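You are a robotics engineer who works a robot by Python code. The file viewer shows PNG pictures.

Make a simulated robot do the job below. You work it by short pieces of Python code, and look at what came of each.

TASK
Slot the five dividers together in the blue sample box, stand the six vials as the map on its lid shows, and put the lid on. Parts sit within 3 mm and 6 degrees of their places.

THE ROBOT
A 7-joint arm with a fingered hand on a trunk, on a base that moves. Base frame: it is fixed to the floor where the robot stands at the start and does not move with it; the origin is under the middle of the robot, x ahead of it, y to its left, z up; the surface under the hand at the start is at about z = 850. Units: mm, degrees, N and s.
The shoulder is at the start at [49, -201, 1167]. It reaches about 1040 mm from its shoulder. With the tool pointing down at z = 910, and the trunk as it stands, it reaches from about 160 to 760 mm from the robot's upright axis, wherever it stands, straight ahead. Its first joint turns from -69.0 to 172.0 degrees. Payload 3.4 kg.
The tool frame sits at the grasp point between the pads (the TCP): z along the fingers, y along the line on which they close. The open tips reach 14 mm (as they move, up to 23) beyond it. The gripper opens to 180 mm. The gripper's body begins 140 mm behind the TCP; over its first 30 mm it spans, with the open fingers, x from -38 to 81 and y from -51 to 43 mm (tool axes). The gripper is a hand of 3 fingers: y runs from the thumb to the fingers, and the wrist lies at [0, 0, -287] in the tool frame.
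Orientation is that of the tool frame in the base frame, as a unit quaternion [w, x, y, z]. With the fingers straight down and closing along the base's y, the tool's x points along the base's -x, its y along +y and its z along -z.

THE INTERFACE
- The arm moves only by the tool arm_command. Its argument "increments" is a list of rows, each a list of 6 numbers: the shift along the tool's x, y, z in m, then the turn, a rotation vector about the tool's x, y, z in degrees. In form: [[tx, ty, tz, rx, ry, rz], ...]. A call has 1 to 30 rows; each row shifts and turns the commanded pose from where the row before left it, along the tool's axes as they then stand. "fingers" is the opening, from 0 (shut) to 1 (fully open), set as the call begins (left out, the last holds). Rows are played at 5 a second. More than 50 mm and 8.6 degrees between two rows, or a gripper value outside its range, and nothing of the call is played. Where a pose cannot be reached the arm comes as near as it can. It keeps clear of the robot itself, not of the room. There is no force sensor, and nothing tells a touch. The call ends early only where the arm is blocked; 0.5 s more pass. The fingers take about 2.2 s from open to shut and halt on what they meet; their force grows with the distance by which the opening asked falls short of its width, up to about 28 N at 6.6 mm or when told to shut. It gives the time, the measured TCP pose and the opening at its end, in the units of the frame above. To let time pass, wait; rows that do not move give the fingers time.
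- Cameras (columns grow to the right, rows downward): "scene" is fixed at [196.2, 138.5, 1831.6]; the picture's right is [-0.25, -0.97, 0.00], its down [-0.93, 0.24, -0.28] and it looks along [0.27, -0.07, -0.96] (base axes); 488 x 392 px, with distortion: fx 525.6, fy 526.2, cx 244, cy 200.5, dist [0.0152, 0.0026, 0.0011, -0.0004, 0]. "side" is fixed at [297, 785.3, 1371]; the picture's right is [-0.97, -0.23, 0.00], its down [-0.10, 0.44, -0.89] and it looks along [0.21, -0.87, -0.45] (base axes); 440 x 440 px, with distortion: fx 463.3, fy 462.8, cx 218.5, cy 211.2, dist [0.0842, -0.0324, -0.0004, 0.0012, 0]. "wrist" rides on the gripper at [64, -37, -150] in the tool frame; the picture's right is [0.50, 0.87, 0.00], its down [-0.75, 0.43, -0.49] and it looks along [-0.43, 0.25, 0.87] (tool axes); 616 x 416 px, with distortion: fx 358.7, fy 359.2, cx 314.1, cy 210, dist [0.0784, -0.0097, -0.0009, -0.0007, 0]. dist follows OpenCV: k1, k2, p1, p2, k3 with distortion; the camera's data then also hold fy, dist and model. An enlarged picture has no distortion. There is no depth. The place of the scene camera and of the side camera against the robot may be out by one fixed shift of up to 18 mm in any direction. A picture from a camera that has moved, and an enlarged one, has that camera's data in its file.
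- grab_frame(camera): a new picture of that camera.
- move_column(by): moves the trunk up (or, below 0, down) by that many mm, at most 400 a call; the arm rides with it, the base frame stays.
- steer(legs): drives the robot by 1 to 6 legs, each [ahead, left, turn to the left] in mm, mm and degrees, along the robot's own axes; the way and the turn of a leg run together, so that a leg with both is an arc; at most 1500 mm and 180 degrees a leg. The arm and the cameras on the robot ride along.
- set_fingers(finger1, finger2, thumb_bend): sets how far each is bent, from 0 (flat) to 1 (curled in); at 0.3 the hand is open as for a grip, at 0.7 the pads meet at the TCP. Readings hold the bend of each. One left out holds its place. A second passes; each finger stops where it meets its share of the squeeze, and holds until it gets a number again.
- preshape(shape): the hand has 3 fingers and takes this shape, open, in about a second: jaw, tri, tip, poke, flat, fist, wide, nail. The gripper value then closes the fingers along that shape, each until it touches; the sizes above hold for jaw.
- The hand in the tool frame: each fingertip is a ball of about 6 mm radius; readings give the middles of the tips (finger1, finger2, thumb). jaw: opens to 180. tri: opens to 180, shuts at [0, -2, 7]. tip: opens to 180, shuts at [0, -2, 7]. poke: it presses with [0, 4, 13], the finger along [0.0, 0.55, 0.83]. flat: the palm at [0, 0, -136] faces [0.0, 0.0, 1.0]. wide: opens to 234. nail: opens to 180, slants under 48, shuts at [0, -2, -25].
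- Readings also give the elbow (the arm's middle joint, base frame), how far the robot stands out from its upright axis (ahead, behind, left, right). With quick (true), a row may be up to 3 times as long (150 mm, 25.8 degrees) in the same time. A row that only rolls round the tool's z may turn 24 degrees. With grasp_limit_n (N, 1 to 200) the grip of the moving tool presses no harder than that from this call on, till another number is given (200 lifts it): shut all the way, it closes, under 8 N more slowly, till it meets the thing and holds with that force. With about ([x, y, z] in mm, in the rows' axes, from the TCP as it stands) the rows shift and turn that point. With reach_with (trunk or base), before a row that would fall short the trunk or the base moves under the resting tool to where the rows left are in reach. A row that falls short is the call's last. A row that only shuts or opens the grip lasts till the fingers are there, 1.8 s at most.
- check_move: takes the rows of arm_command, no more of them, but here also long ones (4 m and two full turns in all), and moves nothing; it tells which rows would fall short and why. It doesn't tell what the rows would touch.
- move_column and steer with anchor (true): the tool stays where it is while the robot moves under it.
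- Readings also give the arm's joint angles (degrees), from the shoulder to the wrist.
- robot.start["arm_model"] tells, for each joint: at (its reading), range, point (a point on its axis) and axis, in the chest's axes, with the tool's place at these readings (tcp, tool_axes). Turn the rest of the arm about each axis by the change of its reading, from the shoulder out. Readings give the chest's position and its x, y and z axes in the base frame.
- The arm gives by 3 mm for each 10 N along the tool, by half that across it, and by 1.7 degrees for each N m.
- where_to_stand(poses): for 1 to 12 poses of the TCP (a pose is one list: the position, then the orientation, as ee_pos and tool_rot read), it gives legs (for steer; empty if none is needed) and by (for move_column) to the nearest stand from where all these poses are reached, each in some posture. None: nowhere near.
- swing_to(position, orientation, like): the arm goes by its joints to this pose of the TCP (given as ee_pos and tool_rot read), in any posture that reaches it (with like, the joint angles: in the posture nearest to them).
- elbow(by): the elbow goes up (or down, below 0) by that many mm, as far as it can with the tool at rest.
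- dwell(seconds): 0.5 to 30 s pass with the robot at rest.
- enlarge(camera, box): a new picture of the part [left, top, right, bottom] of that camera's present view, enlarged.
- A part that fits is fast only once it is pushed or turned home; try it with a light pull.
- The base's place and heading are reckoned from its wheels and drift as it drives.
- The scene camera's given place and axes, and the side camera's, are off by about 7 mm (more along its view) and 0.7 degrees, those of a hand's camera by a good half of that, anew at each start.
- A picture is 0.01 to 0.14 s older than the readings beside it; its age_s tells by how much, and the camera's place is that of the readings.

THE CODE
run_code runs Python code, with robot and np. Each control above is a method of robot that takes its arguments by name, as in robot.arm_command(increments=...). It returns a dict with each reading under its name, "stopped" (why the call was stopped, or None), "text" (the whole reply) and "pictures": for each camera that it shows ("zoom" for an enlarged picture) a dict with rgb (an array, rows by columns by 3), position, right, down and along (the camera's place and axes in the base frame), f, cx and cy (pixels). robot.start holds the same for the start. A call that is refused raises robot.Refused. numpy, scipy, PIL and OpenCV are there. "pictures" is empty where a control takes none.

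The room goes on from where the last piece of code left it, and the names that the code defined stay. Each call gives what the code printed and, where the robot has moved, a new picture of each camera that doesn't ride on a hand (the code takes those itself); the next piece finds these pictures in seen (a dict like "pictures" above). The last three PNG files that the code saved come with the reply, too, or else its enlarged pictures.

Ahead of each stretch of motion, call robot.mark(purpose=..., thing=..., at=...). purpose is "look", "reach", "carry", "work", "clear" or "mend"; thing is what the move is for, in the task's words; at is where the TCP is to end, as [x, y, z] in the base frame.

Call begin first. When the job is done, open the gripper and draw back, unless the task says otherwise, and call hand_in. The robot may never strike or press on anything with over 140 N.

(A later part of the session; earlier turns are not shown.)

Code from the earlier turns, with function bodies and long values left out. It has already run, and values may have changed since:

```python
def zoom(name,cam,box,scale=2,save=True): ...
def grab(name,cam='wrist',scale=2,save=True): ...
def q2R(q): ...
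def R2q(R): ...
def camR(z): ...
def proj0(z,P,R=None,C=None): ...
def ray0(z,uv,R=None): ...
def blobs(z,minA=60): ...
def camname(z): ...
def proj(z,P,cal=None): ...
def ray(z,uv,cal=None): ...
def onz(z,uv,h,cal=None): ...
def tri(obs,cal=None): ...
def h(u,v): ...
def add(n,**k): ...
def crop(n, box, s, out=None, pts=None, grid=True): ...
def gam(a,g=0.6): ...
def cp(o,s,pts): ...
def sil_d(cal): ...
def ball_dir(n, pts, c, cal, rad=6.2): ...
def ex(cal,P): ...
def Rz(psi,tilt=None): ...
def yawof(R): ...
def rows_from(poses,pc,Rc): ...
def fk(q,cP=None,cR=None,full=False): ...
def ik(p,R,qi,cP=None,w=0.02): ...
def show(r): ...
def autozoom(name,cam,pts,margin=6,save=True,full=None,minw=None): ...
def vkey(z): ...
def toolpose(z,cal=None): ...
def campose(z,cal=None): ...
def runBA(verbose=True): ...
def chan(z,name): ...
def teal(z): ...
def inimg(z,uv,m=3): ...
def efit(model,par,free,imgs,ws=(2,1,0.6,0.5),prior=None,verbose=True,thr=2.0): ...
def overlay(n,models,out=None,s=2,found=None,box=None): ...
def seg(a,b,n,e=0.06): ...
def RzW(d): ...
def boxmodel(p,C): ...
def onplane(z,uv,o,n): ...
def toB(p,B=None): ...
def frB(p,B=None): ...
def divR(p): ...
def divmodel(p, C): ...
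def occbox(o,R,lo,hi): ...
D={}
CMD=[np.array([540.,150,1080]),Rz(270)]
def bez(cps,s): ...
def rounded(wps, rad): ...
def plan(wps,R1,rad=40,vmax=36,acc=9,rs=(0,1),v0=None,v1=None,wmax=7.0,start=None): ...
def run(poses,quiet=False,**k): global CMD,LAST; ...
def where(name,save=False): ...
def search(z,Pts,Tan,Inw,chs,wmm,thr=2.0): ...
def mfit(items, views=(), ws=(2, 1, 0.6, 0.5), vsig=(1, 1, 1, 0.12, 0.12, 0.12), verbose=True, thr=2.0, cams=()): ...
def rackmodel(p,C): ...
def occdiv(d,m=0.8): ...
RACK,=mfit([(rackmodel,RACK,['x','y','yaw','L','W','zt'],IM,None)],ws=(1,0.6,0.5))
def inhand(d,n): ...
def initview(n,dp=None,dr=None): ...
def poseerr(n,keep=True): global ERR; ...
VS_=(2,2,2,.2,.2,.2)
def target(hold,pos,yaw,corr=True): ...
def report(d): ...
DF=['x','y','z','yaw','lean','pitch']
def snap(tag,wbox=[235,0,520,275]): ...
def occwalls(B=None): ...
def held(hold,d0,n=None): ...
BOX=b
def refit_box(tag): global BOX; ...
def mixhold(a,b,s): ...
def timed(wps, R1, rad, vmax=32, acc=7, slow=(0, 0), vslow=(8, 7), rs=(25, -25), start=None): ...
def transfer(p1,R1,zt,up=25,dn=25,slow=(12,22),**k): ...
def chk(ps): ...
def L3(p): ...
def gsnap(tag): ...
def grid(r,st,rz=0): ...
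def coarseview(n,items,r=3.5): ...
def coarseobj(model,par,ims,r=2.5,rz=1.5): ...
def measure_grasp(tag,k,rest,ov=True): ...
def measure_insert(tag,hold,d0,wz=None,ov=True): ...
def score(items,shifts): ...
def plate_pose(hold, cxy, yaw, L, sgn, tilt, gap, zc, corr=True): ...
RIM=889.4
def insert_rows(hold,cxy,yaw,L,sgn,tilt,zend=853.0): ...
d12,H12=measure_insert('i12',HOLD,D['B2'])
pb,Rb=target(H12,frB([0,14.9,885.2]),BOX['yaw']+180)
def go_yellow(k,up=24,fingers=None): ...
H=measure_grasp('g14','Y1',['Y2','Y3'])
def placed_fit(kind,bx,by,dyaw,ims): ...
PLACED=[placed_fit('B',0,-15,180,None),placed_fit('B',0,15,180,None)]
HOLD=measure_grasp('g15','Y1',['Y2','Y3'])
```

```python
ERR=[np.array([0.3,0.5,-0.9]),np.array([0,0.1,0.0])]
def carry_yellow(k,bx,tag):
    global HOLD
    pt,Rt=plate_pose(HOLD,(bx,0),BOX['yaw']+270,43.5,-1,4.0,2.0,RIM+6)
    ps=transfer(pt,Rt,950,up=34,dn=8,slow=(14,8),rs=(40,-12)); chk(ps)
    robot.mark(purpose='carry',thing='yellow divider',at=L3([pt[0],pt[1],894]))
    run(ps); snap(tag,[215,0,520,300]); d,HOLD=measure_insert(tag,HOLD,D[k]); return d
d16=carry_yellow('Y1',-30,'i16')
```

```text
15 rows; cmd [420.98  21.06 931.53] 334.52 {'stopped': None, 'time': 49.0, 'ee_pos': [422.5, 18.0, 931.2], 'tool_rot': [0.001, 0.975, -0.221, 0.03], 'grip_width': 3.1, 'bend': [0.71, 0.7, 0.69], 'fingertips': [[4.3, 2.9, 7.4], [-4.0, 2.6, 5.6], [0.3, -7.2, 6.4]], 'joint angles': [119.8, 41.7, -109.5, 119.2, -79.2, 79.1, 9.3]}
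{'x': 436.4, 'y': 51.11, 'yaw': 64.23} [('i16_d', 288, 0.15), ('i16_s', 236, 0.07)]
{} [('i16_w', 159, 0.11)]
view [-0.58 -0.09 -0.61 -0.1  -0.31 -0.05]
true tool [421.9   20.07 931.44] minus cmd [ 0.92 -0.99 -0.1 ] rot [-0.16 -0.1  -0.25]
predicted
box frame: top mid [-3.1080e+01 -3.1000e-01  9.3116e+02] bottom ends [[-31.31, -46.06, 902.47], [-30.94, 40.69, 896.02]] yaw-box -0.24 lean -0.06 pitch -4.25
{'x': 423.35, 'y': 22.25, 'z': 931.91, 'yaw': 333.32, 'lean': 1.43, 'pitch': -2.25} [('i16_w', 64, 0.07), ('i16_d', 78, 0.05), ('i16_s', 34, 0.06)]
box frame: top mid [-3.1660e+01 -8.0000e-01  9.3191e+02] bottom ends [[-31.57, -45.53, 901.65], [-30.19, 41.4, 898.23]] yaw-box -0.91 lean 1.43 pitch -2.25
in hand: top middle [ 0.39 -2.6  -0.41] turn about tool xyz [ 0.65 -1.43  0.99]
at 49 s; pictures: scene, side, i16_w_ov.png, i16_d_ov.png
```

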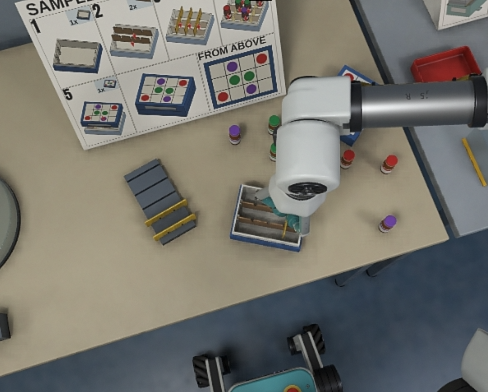

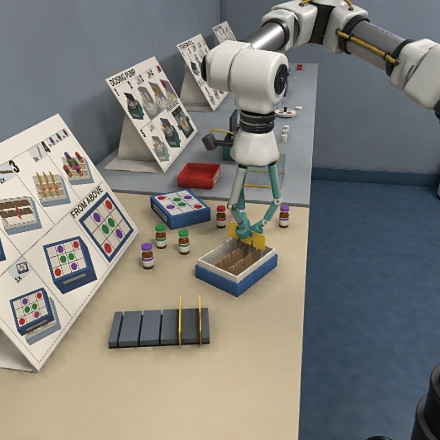

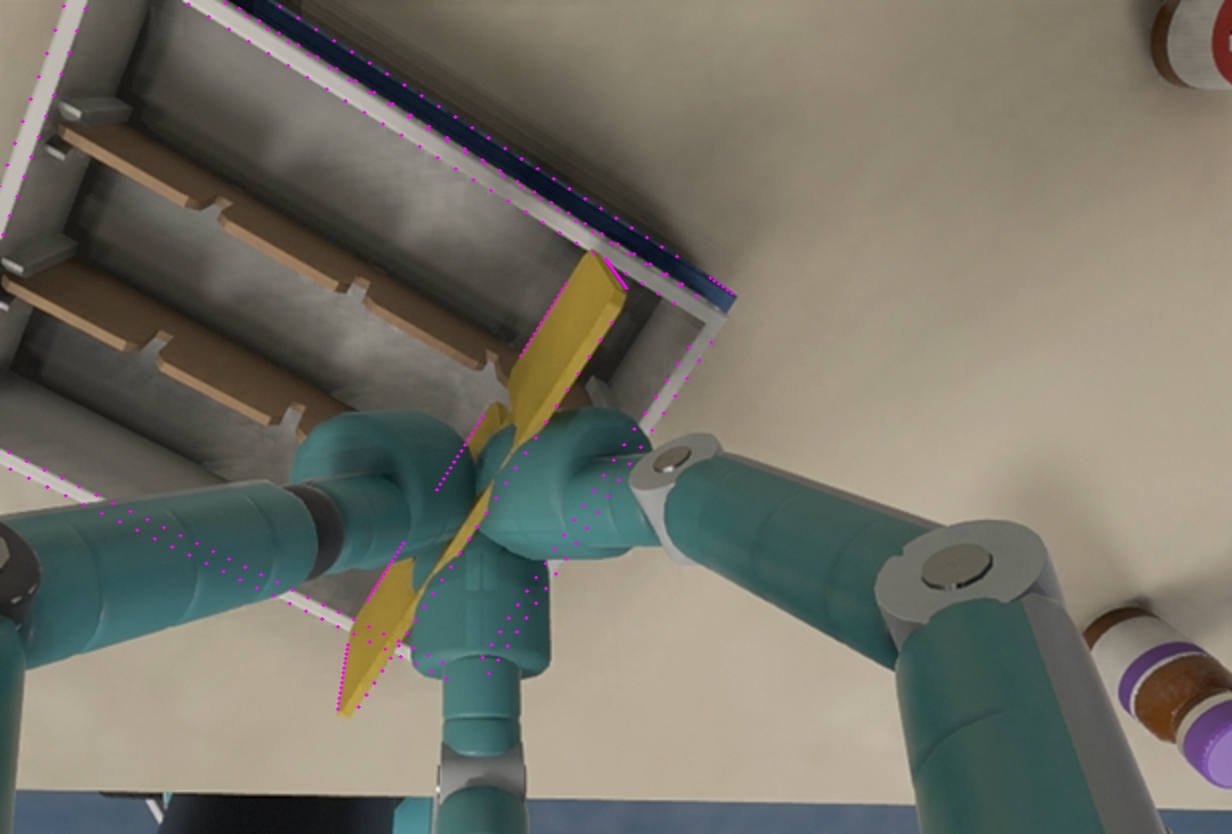

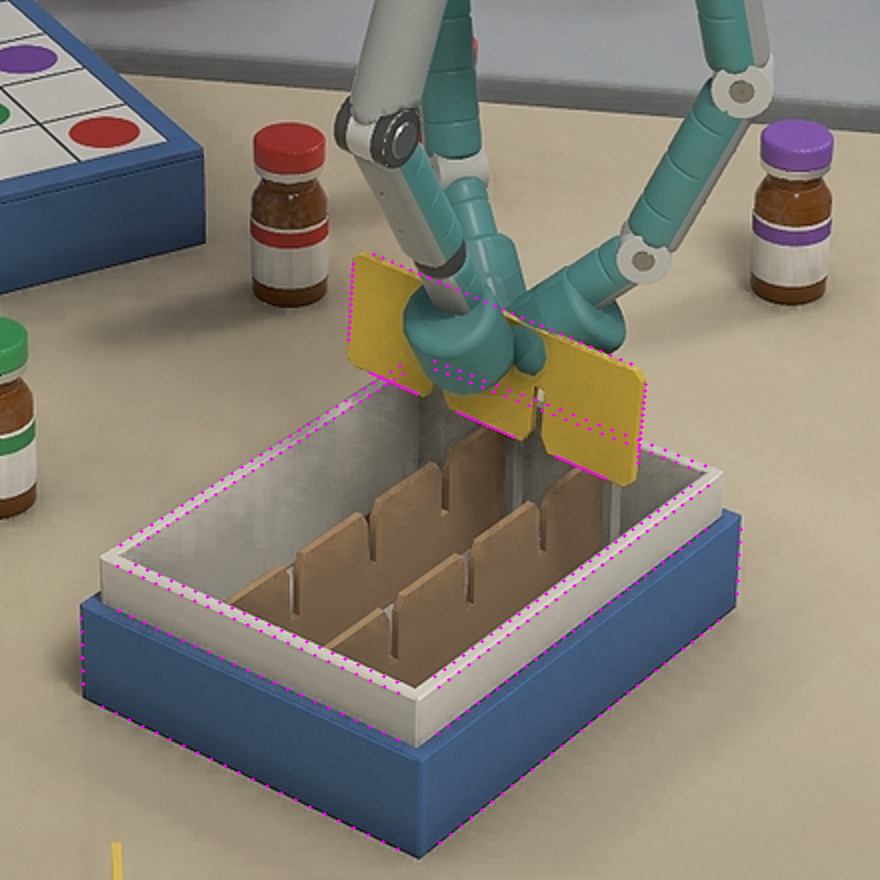

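```python
def enter_yellow(k,bx,tag):
    global HOLD
    f=lambda t,g,z:plate_pose(HOLD,(bx,0),BOX['yaw']+270,43.5,-1,t,g,z)
    ps=[f(4,2.0,RIM+5),f(4,2.0,RIM+2),f(4,2.0,RIM-1.5),f(4,1.5,RIM-4.3),f(4,0.5,RIM-4.8),f(3.8,0.05,RIM-4.9),f(2.3,0.0,RIM-5.1),f(0.7,0.1,RIM-5.7),f(0,0.3,RIM-8),f(0,0.4,RIM-11)]
    run(ps); snap(tag,[215,0,520,300]); d,HOLD=measure_insert(tag,HOLD,D[k]); return d
d17=enter_yellow('Y1',-30,'i17')
```

```text
10 rows; cmd [420.86  22.94 910.11] 335.47 {'stopped': None, 'time': 51.3, 'ee_pos': [421.0, 23.4, 912.8], 'tool_rot': [0.007, 0.977, -0.213, 0.009], 'grip_width': 3.1, 'bend': [0.71, 0.71, 0.69], 'fingertips': [[4.3, 2.9, 7.4], [-4.0, 2.6, 5.6], [0.3, -7.2, 6.4]], 'joint angles': [116.9, 40.7, -110.1, 117.4, -79.4, 78.6, 7.3]}
{'x': 435.06, 'y': 51.57, 'yaw': 63.73} [('i17_d', 286, 0.15), ('i17_s', 245, 0.07)]
{} [('i17_w', 124, 0.05)]
view [ 0.83 -1.   -0.73  0.05  0.1  -0.14]
true tool [421.56  23.13 910.5 ] minus cmd [0.7  0.19 0.39] rot [0.25 0.16 0.06]
predicted
box frame: top mid [-2.8870e+01 -7.8000e-01  9.1089e+02] bottom ends [[-28.12, -44.05, 878.59], [-29.33, 42.94, 879.21]] yaw-box 0.8 lean 0.25 pitch 0.41
{'x': 422.7, 'y': 25.55, 'z': 911.56, 'yaw': 334.71, 'lean': 0.32, 'pitch': -0.2} [('i17_w', 60, 0.06), ('i17_d', 69, 0.06), ('i17_s', 33, 0.07)]
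box frame: top mid [-2.8800e+01 -4.3000e-01  9.1156e+02] bottom ends [[-27.88, -44.03, 879.72], [-29.36, 42.96, 879.41]] yaw-box 0.97 lean 0.32 pitch -0.2
in hand: top middle [ 0.05 -2.67 -1.08] turn about tool xyz [ 0.7  -0.82  0.82]
at 51 s; pictures: scene, side, i17_w_ov.png, i17_d_ov.png
```

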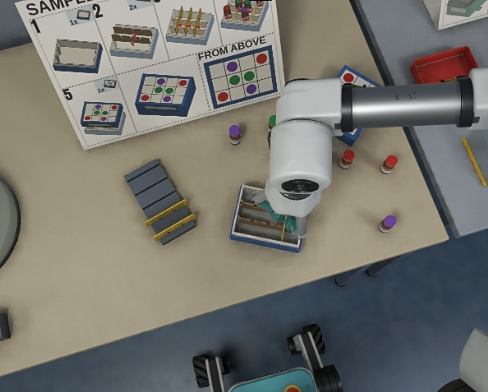

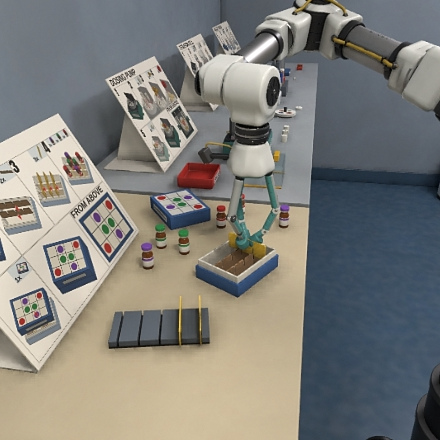

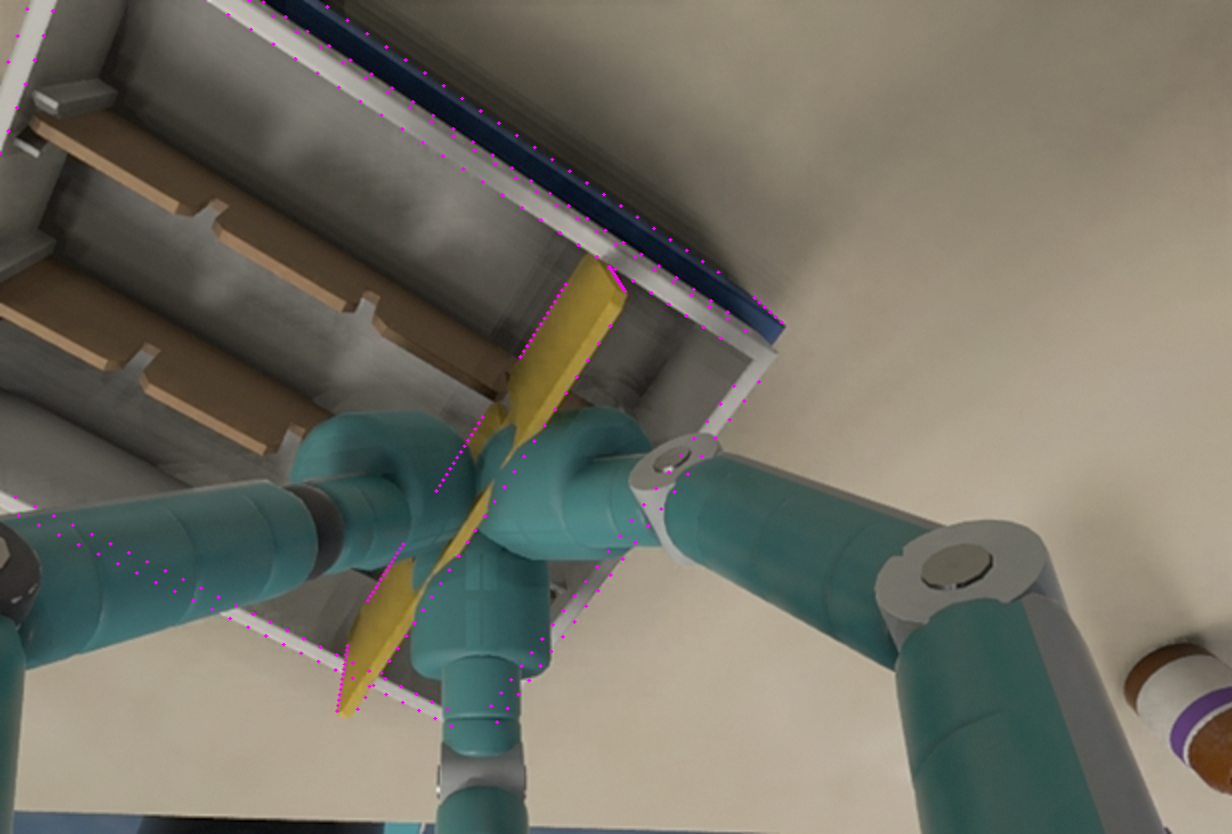

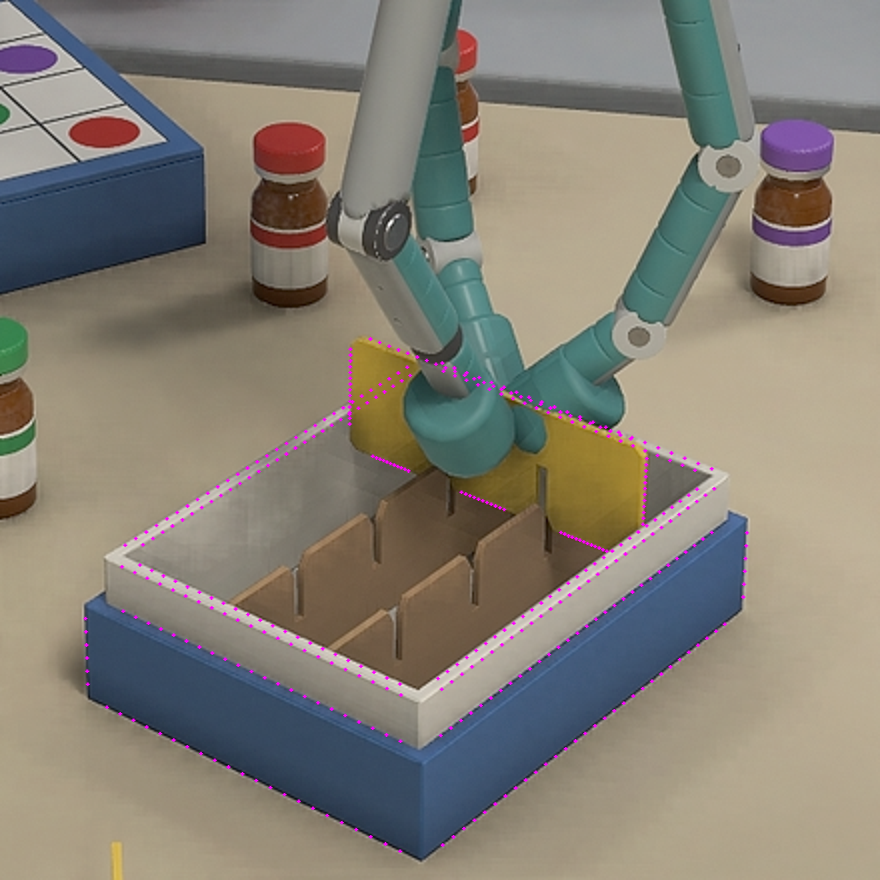

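```python
def lower_yellow(k,bx,tag):
    global HOLD
    ztop=885.8-2.0+6.6-HOLD[0][2]
    pb,Rb=target(HOLD,frB([bx-0.2,0,ztop]),BOX['yaw']+270); c=CMD[0]
    run(timed([[pb[0],pb[1],c[2]-4],pb],Rb,[(2,2)],vmax=5,acc=3,rs=(0,-10))); snap(tag,[215,0,520,300]); d,HOLD=measure_insert(tag,HOLD,D[k]); return d
d18=lower_yellow('Y1',-30,'i18')
```

```text
5 rows; cmd [419.81  21.89 890.04] 334.51 {'stopped': None, 'time': 52.7, 'ee_pos': [420.3, 22.9, 890.5], 'tool_rot': [0.01, 0.975, -0.221, 0.007], 'grip_width': 3.1, 'bend': [0.71, 0.71, 0.69], 'fingertips': [[4.3, 2.9, 7.4], [-4.0, 2.6, 5.6], [0.3, -7.2, 6.4]], 'joint angles': [117.7, 40.1, -112.7, 117.9, -80.1, 76.5, 8.8]}
{'x': 435.13, 'y': 51.48, 'yaw': 63.78} [('i18_d', 288, 0.15), ('i18_s', 245, 0.07)]
{} [('i18_w', 153, 0.06)]
view [-0.82 -0.41 -0.64  0.09  0.31  0.05]
true tool [420.21  21.52 889.24] minus cmd [ 0.4  -0.38 -0.8 ] rot [-0.01  0.35  0.02]
predicted
box frame: top mid [-3.0790e+01  1.4000e-01  8.9028e+02] bottom ends [[-31.03, -43.33, 858.23], [-30.9, 43.67, 858.32]] yaw-box -0.09 lean -0.32 pitch 0.06
{'x': 421.96, 'y': 23.79, 'z': 890.15, 'yaw': 333.62, 'lean': -0.46, 'pitch': -0.15} [('i18_w', 47, 0.07), ('i18_d', 23, 0.07), ('i18_s', 20, 0.15)]
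box frame: top mid [-3.0660e+01 -4.2000e-01  8.9015e+02] bottom ends [[-31.04, -44.0, 858.27], [-30.8, 43.0, 858.04]] yaw-box -0.16 lean -0.46 pitch -0.15
in hand: top middle [ 0.61 -2.79 -0.96] turn about tool xyz [ 0.56 -0.61  0.9 ]
at 53 s; pictures: scene, side, i18_w_ov.png, i18_d_ov.png
```

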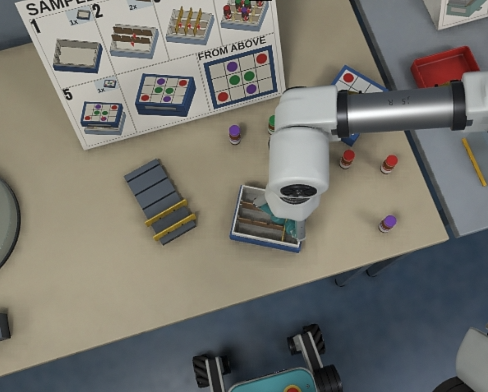

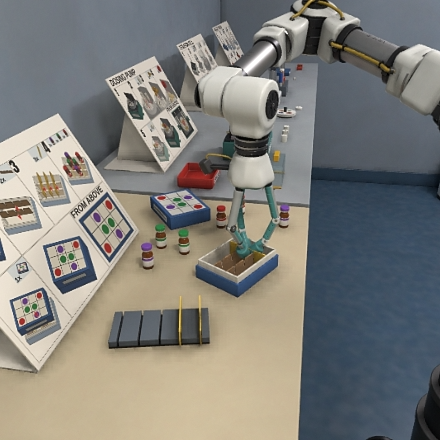

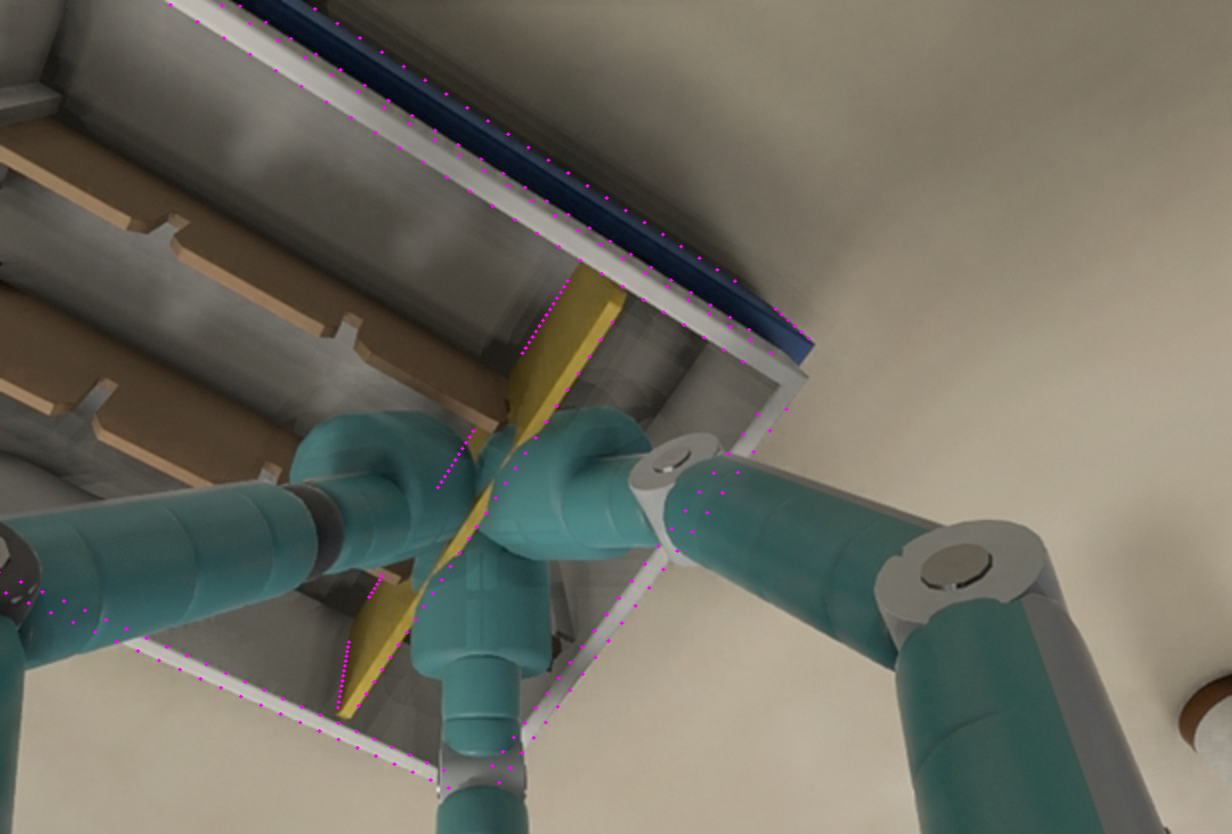

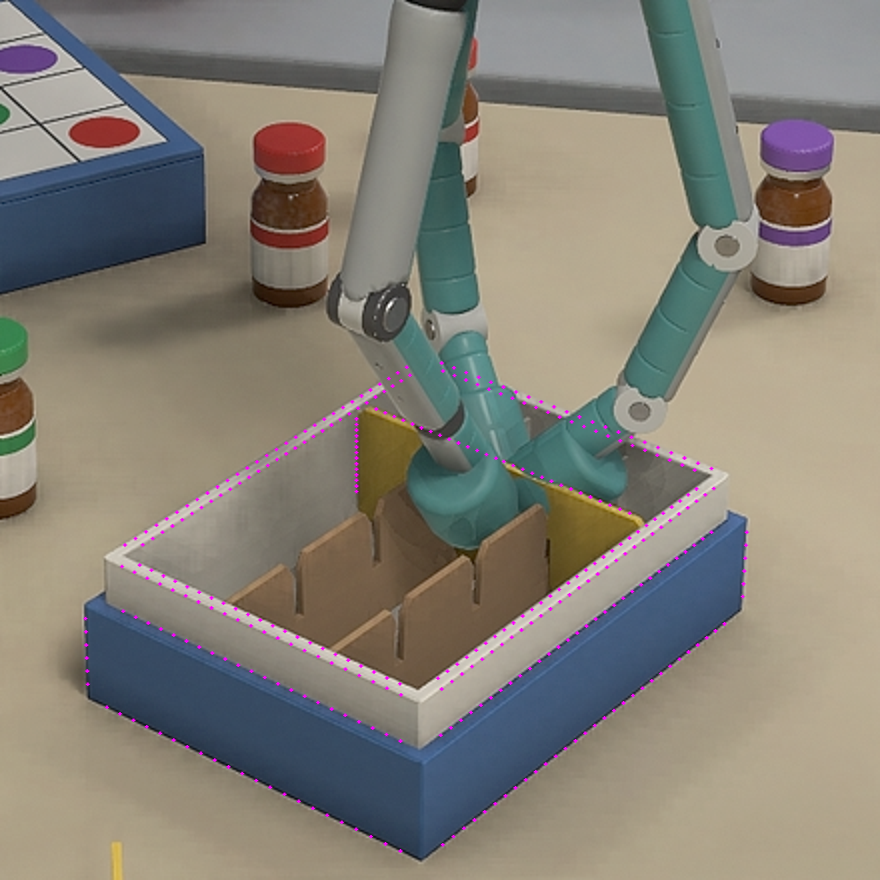

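```python
robot.mark(purpose='clear',thing='yellow divider',at=L3(CMD[0]+[0,0,25]))
r=robot.set_fingers(thumb_bend=0.655); show(r); print(r['bend'])
snap('i19',[215,0,520,300]); refit_box('i19')
d=dict(d18); ims=['i19_d','i19_s']; G=np.array([[0,0,z] for z in np.arange(-6,1.1,0.5)]); sc_=score([(divmodel,d,ims)],G); print(np.c_[G[:,2],sc_].round(1).T)
zoom('c19_d','side',[215,225,275,285]); zoom('c19_w','wrist',[240,70,440,270])
```

```text
{'stopped': None, 'time': 54.1, 'ee_pos': [420.4, 23.1, 890.0], 'tool_rot': [0.01, 0.975, -0.221, 0.007], 'grip_width': 0.3, 'fingertips': [[3.4, -4.4, 4.8], [-4.0, -5.4, 5.4], [0.0, -16.8, 7.4]], 'joint angles': [117.6, 40.1, -112.7, 117.9, -80.1, 76.5, 8.8], 'robot x, y, heading': [3.0, 118.5, 0.0], 'chest position': [34.5, 114.9, 1162.2]}
[0.72, 0.72, 0.66]
{'x': 433.98, 'y': 50.67, 'yaw': 63.35} [('i19_d', 176, 0.18), ('i19_s', 183, 0.09)]
[[-6.  -5.5 -5.  -4.5 -4.  -3.5 -3.  -2.5 -2.  -1.5 -1.  -0.5  0.   0.5
   1. ]
 [ 1.7  0.7  0.6  0.2 -0.3 -0.5 -0.4 -0.5 -0.6 -0.4 -0.5 -0.6 -0.4 -0.4
  -0.5]]
at 54 s; pictures: scene, side, c19_d.png, c19_w.png
```

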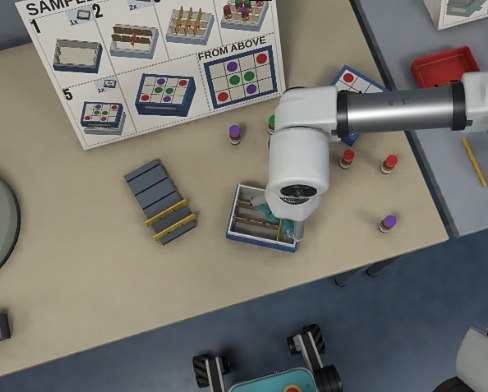

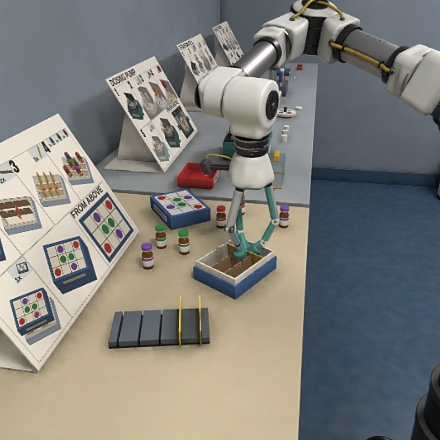

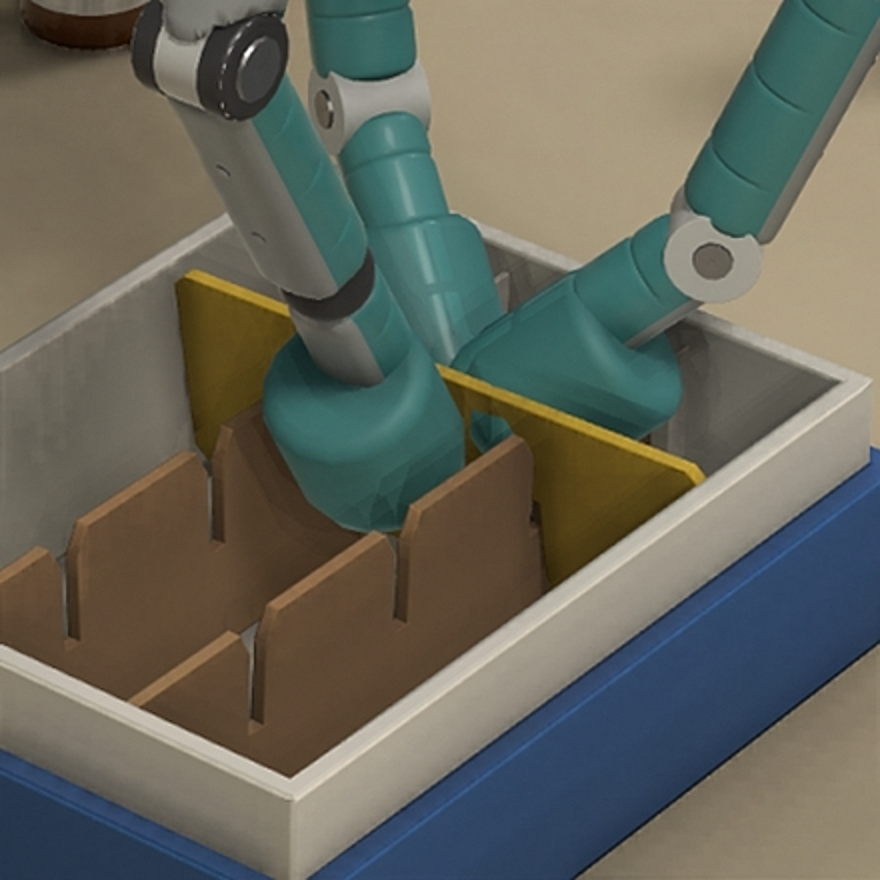

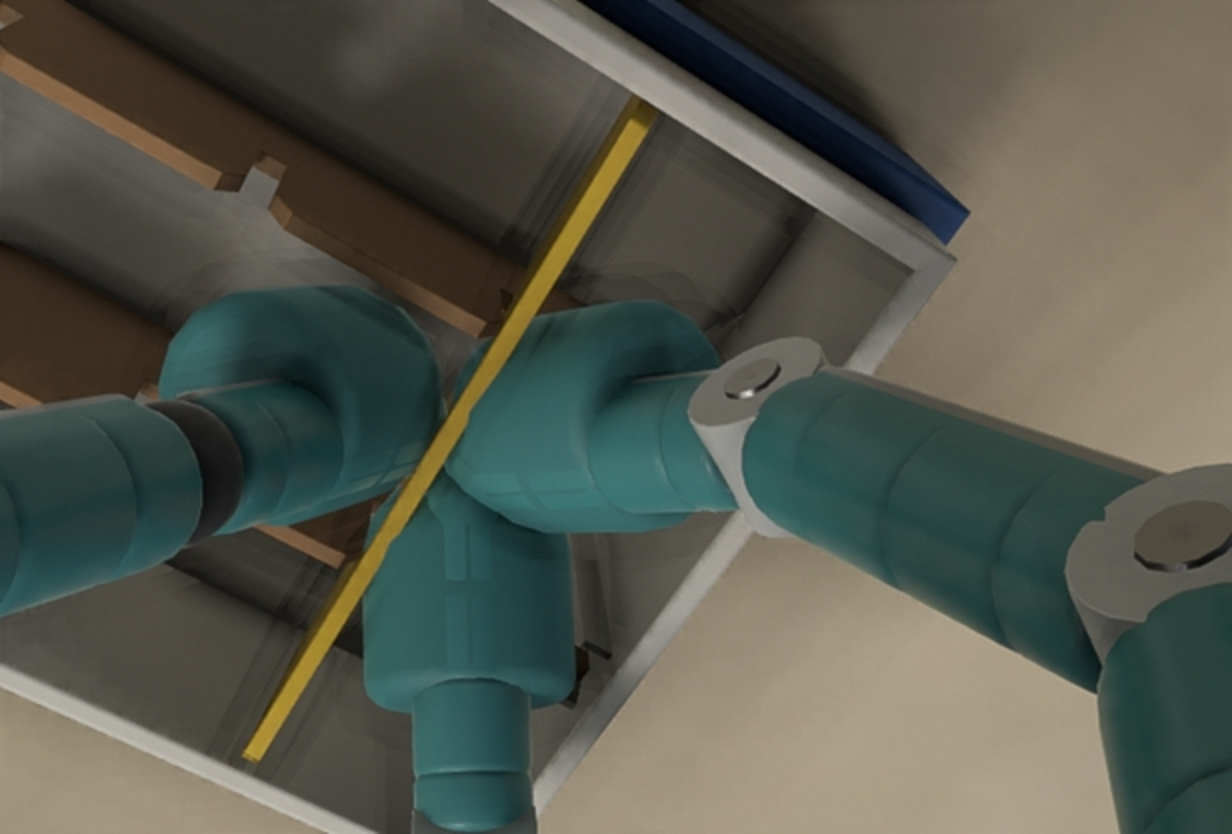

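```python
def refit_box(tag,r=6):
    global BOX
    ims=[tag+'_d',tag+'_s']; b=coarseobj(boxmodel,BOX,ims,r,0)
    BOX,=mfit([(boxmodel,b,['x','y','yaw'],ims,None)],ws=(2,1,0.6,0.5))
refit_box('i19',8)
initview('i19_w'); coarseview('i19_w',[(boxmodel,BOX,['i19_w'])]); mfit([(boxmodel,BOX,[],['i19_w','c19_w'],None)],views=['i19_w'],ws=(1.5,1,0.6,0.5),vsig=VS_); poseerr('i19_w')
ims=['i19_w','c19_w','c19_d','i19_s']; best=None
for lean in(-16,-12,-8,8,12,16):
    d=dict(d18); c=frB([-25,0,891]); d.update(x=c[0],y=c[1],z=c[2],lean=lean,occ=occwalls()); G=grid(4,0.5,2); s=score([(divmodel,d,ims)],G)
    if best is None or s.max()>best[0]: best=(s.max(),lean,G[s.argmax()],d)
print(best[:3]); d=best[3]; d['x']+=best[2][0]; d['y']+=best[2][1]; d['z']+=best[2][2]
d19,=mfit([(divmodel,d,DF,ims,{'lean':5,'pitch':2})],ws=(1.5,1,0.6,0.5)); report(d19); H19=inhand(d19,'i19_w')
PLACED=[placed_fit('B',0,-15,180,None),placed_fit('B',0,15,180,None)]
for i in(0,1):
    d=dict(PLACED[i]); d['occ']=d['occ']+[occdiv(PLACED[1-i]),occdiv(d19)]
    d,=mfit([(divmodel,d,DF,['i19_s','i19_d','i19_w','c19_d'],{'lean':2,'pitch':1,'x':0.3,'y':0.3})],ws=(1.5,0.8,0.5)); report(d); PLACED[i]=d
overlay('c19_d',[(divmodel,d19),(boxmodel,BOX)]+[(divmodel,p) for p in PLACED]); overlay('i19_w',[(divmodel,d19),(boxmodel,BOX)]+[(divmodel,p) for p in PLACED])
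```

```text
{'x': 437.66, 'y': 57.98, 'yaw': 63.38} [('i19_d', 288, 0.17), ('i19_s', 238, 0.06)]
{} [('i19_w', 150, 0.06), ('c19_w', 92, 0.07)]
view [-0.84 -0.35 -0.68  0.09  0.28  0.03]
true tool [420.23  21.74 888.68] minus cmd [ 0.41 -0.15 -1.36] rot [0.02 0.31 0.02]
(np.float64(70.60920442697945), -8, array([-1. , -3.5, -2. ]))
{'x': 429.85, 'y': 30.38, 'z': 889.53, 'yaw': 333.54, 'lean': -8.66, 'pitch': 2.26} [('i19_w', 67, 0.29), ('c19_w', 50, 0.04), ('c19_d', 11, 0.13), ('i19_s', 29, 0.12)]
box frame: top mid [-28.18  -5.39 889.53] bottom ends [[-32.88, -47.62, 856.21], [-33.13, 39.31, 859.64]] yaw-box 0.16 lean -8.66 pitch 2.26
in hand: top middle [  4.99 -11.92  -0.99] turn about tool xyz [-7.67 -3.1   0.73]
{'x': 451.88, 'y': 51.25, 'z': 885.55, 'yaw': 243.43, 'lean': -1.78, 'pitch': -0.03} [('i19_s', 24, 0.05), ('i19_d', 17, 0.11), ('i19_w', 36, 0.03), ('c19_d', 10, 0.04)]
box frame: top mid [ 3.5000e-01 -1.5720e+01  8.8555e+02] bottom ends [[-58.17, -14.79, 853.6], [58.83, -14.67, 853.53]] yaw-box 0.06 lean -1.78 pitch -0.03
{'x': 423.72, 'y': 64.78, 'z': 885.59, 'yaw': 243.3, 'lean': 1.59, 'pitch': 0.04} [('i19_s', 43, 0.09), ('i19_d', 8, 0.28), ('i19_w', 23, 0.07), ('c19_d', 16, 0.04)]
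box frame: top mid [-1.7000e-01  1.5510e+01  8.8559e+02] bottom ends [[-58.65, 14.7, 853.56], [58.35, 14.54, 853.65]] yaw-box -0.08 lean 1.59 pitch 0.04
at 54 s; pictures: c19_d_ov.png, i19_w_ov.png
```

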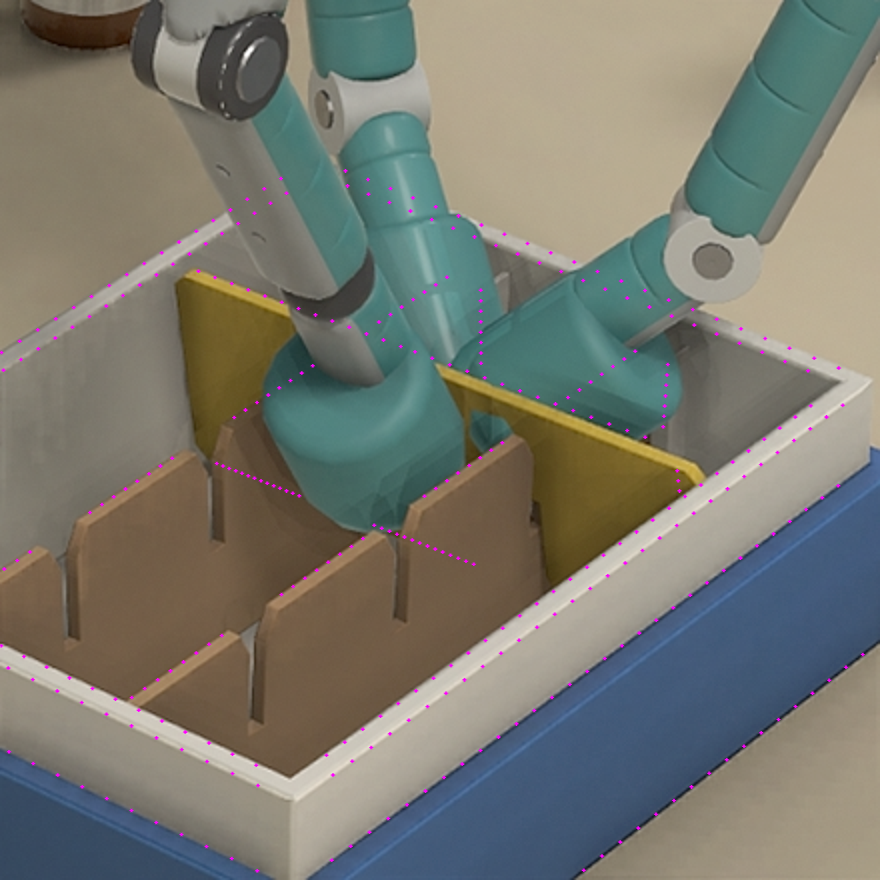

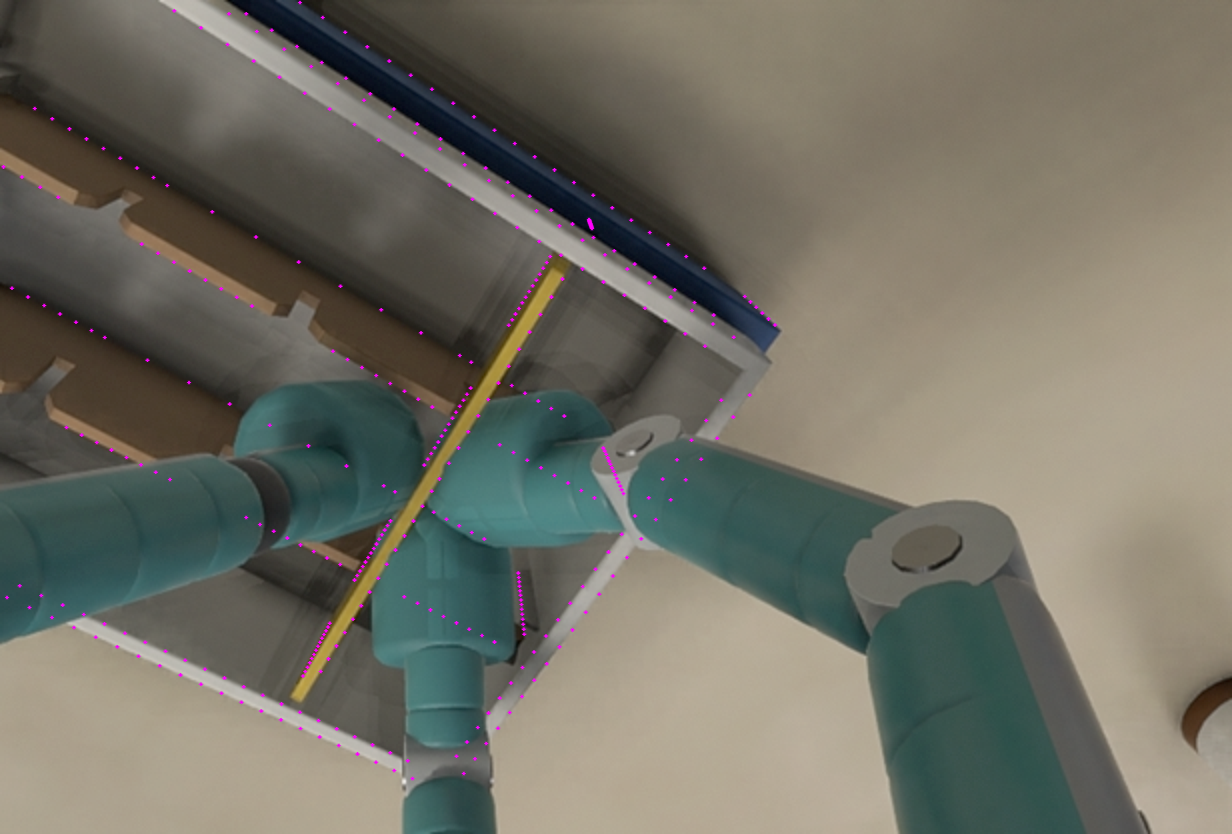

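```python
robot.mark(purpose='mend',thing='yellow divider',at=L3(CMD[0]))
r=robot.set_fingers(finger1=0.70,finger2=0.70,thumb_bend=0.64); show(r); print(r['bend'])
snap('i20',[215,0,520,300]); refit_box('i20')
zoom('c20_d','side',[215,225,275,285]); zoom('c20_w','wrist',[240,70,440,270])
```

```text
{'stopped': None, 'time': 55.6, 'ee_pos': [420.6, 23.0, 890.8], 'tool_rot': [0.01, 0.975, -0.221, 0.007], 'grip_width': 9.8, 'fingertips': [[4.2, 4.1, 7.4], [-4.1, 4.3, 6.8], [0.4, -20.6, 6.5]], 'joint angles': [117.7, 40.1, -112.6, 117.9, -80.1, 76.5, 8.8], 'robot x, y, heading': [3.0, 118.5, 0.0], 'chest position': [34.3, 115.1, 1162.2]}
[0.7, 0.7, 0.63]
{'x': 435.52, 'y': 50.63, 'yaw': 62.8} [('i20_d', 284, 0.16), ('i20_s', 243, 0.07)]
at 56 s; pictures: scene, side, c20_d.png, c20_w.png
```

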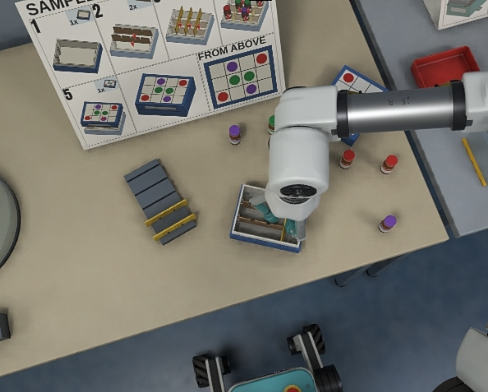

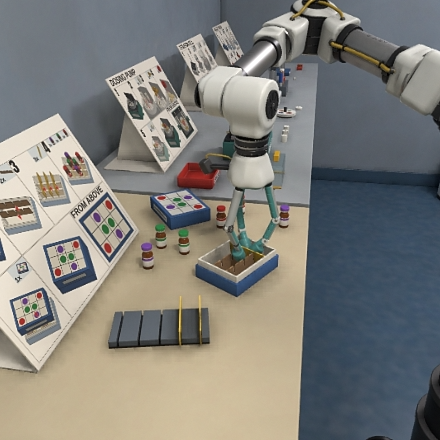

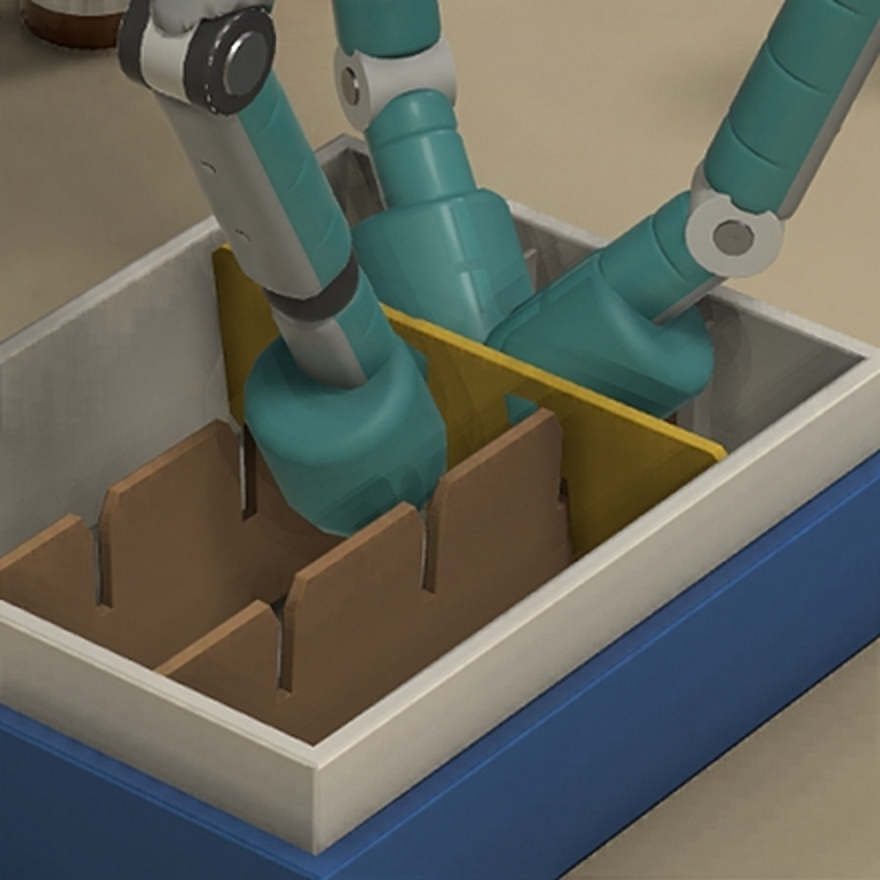

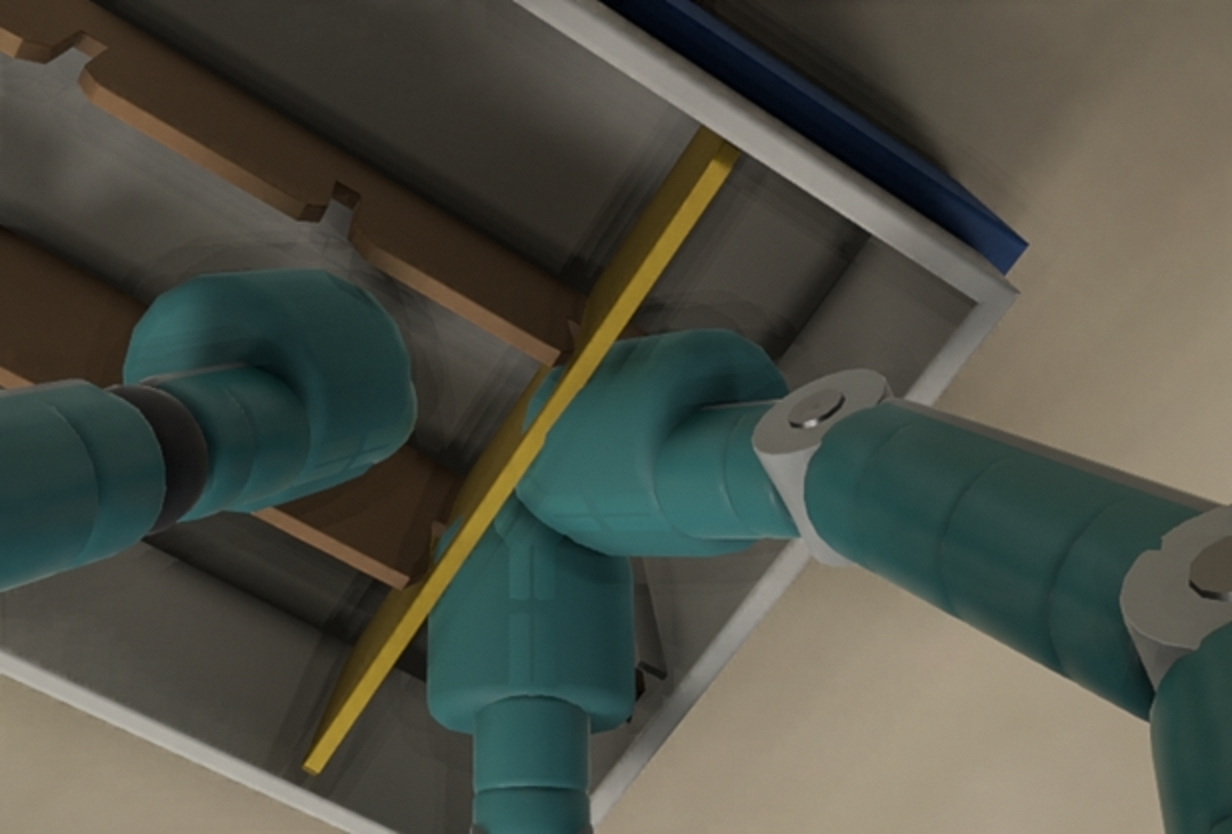

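```python
robot.mark(purpose='clear',thing='yellow divider',at=L3(CMD[0]+[0,0,20]))
run(timed([CMD[0]+[0,0,20]],CMD[1],[],vmax=7,acc=4,rs=(0,0)))
snap('i21',[215,0,520,300]); refit_box('i21')
zoom('c21_d','side',[215,225,275,285]); zoom('c21_w','wrist',[240,70,440,270])
```

```text
4 rows; cmd [419.81  21.89 910.04] 334.51 {'stopped': None, 'time': 57.0, 'ee_pos': [419.6, 20.5, 909.8], 'tool_rot': [0.01, 0.975, -0.221, 0.006], 'grip_width': 9.8, 'bend': [0.7, 0.7, 0.63], 'fingertips': [[4.8, 3.5, 7.4], [-4.1, 4.3, 6.8], [0.4, -20.6, 6.5]], 'joint angles': [119.2, 40.6, -111.3, 117.8, -78.1, 78.3, 8.2]}
{'x': 436.21, 'y': 48.53, 'yaw': 63.6} [('i21_d', 100, 0.55), ('i21_s', 165, 0.33)]
at 57 s; pictures: scene, side, c21_d.png, c21_w.png
```

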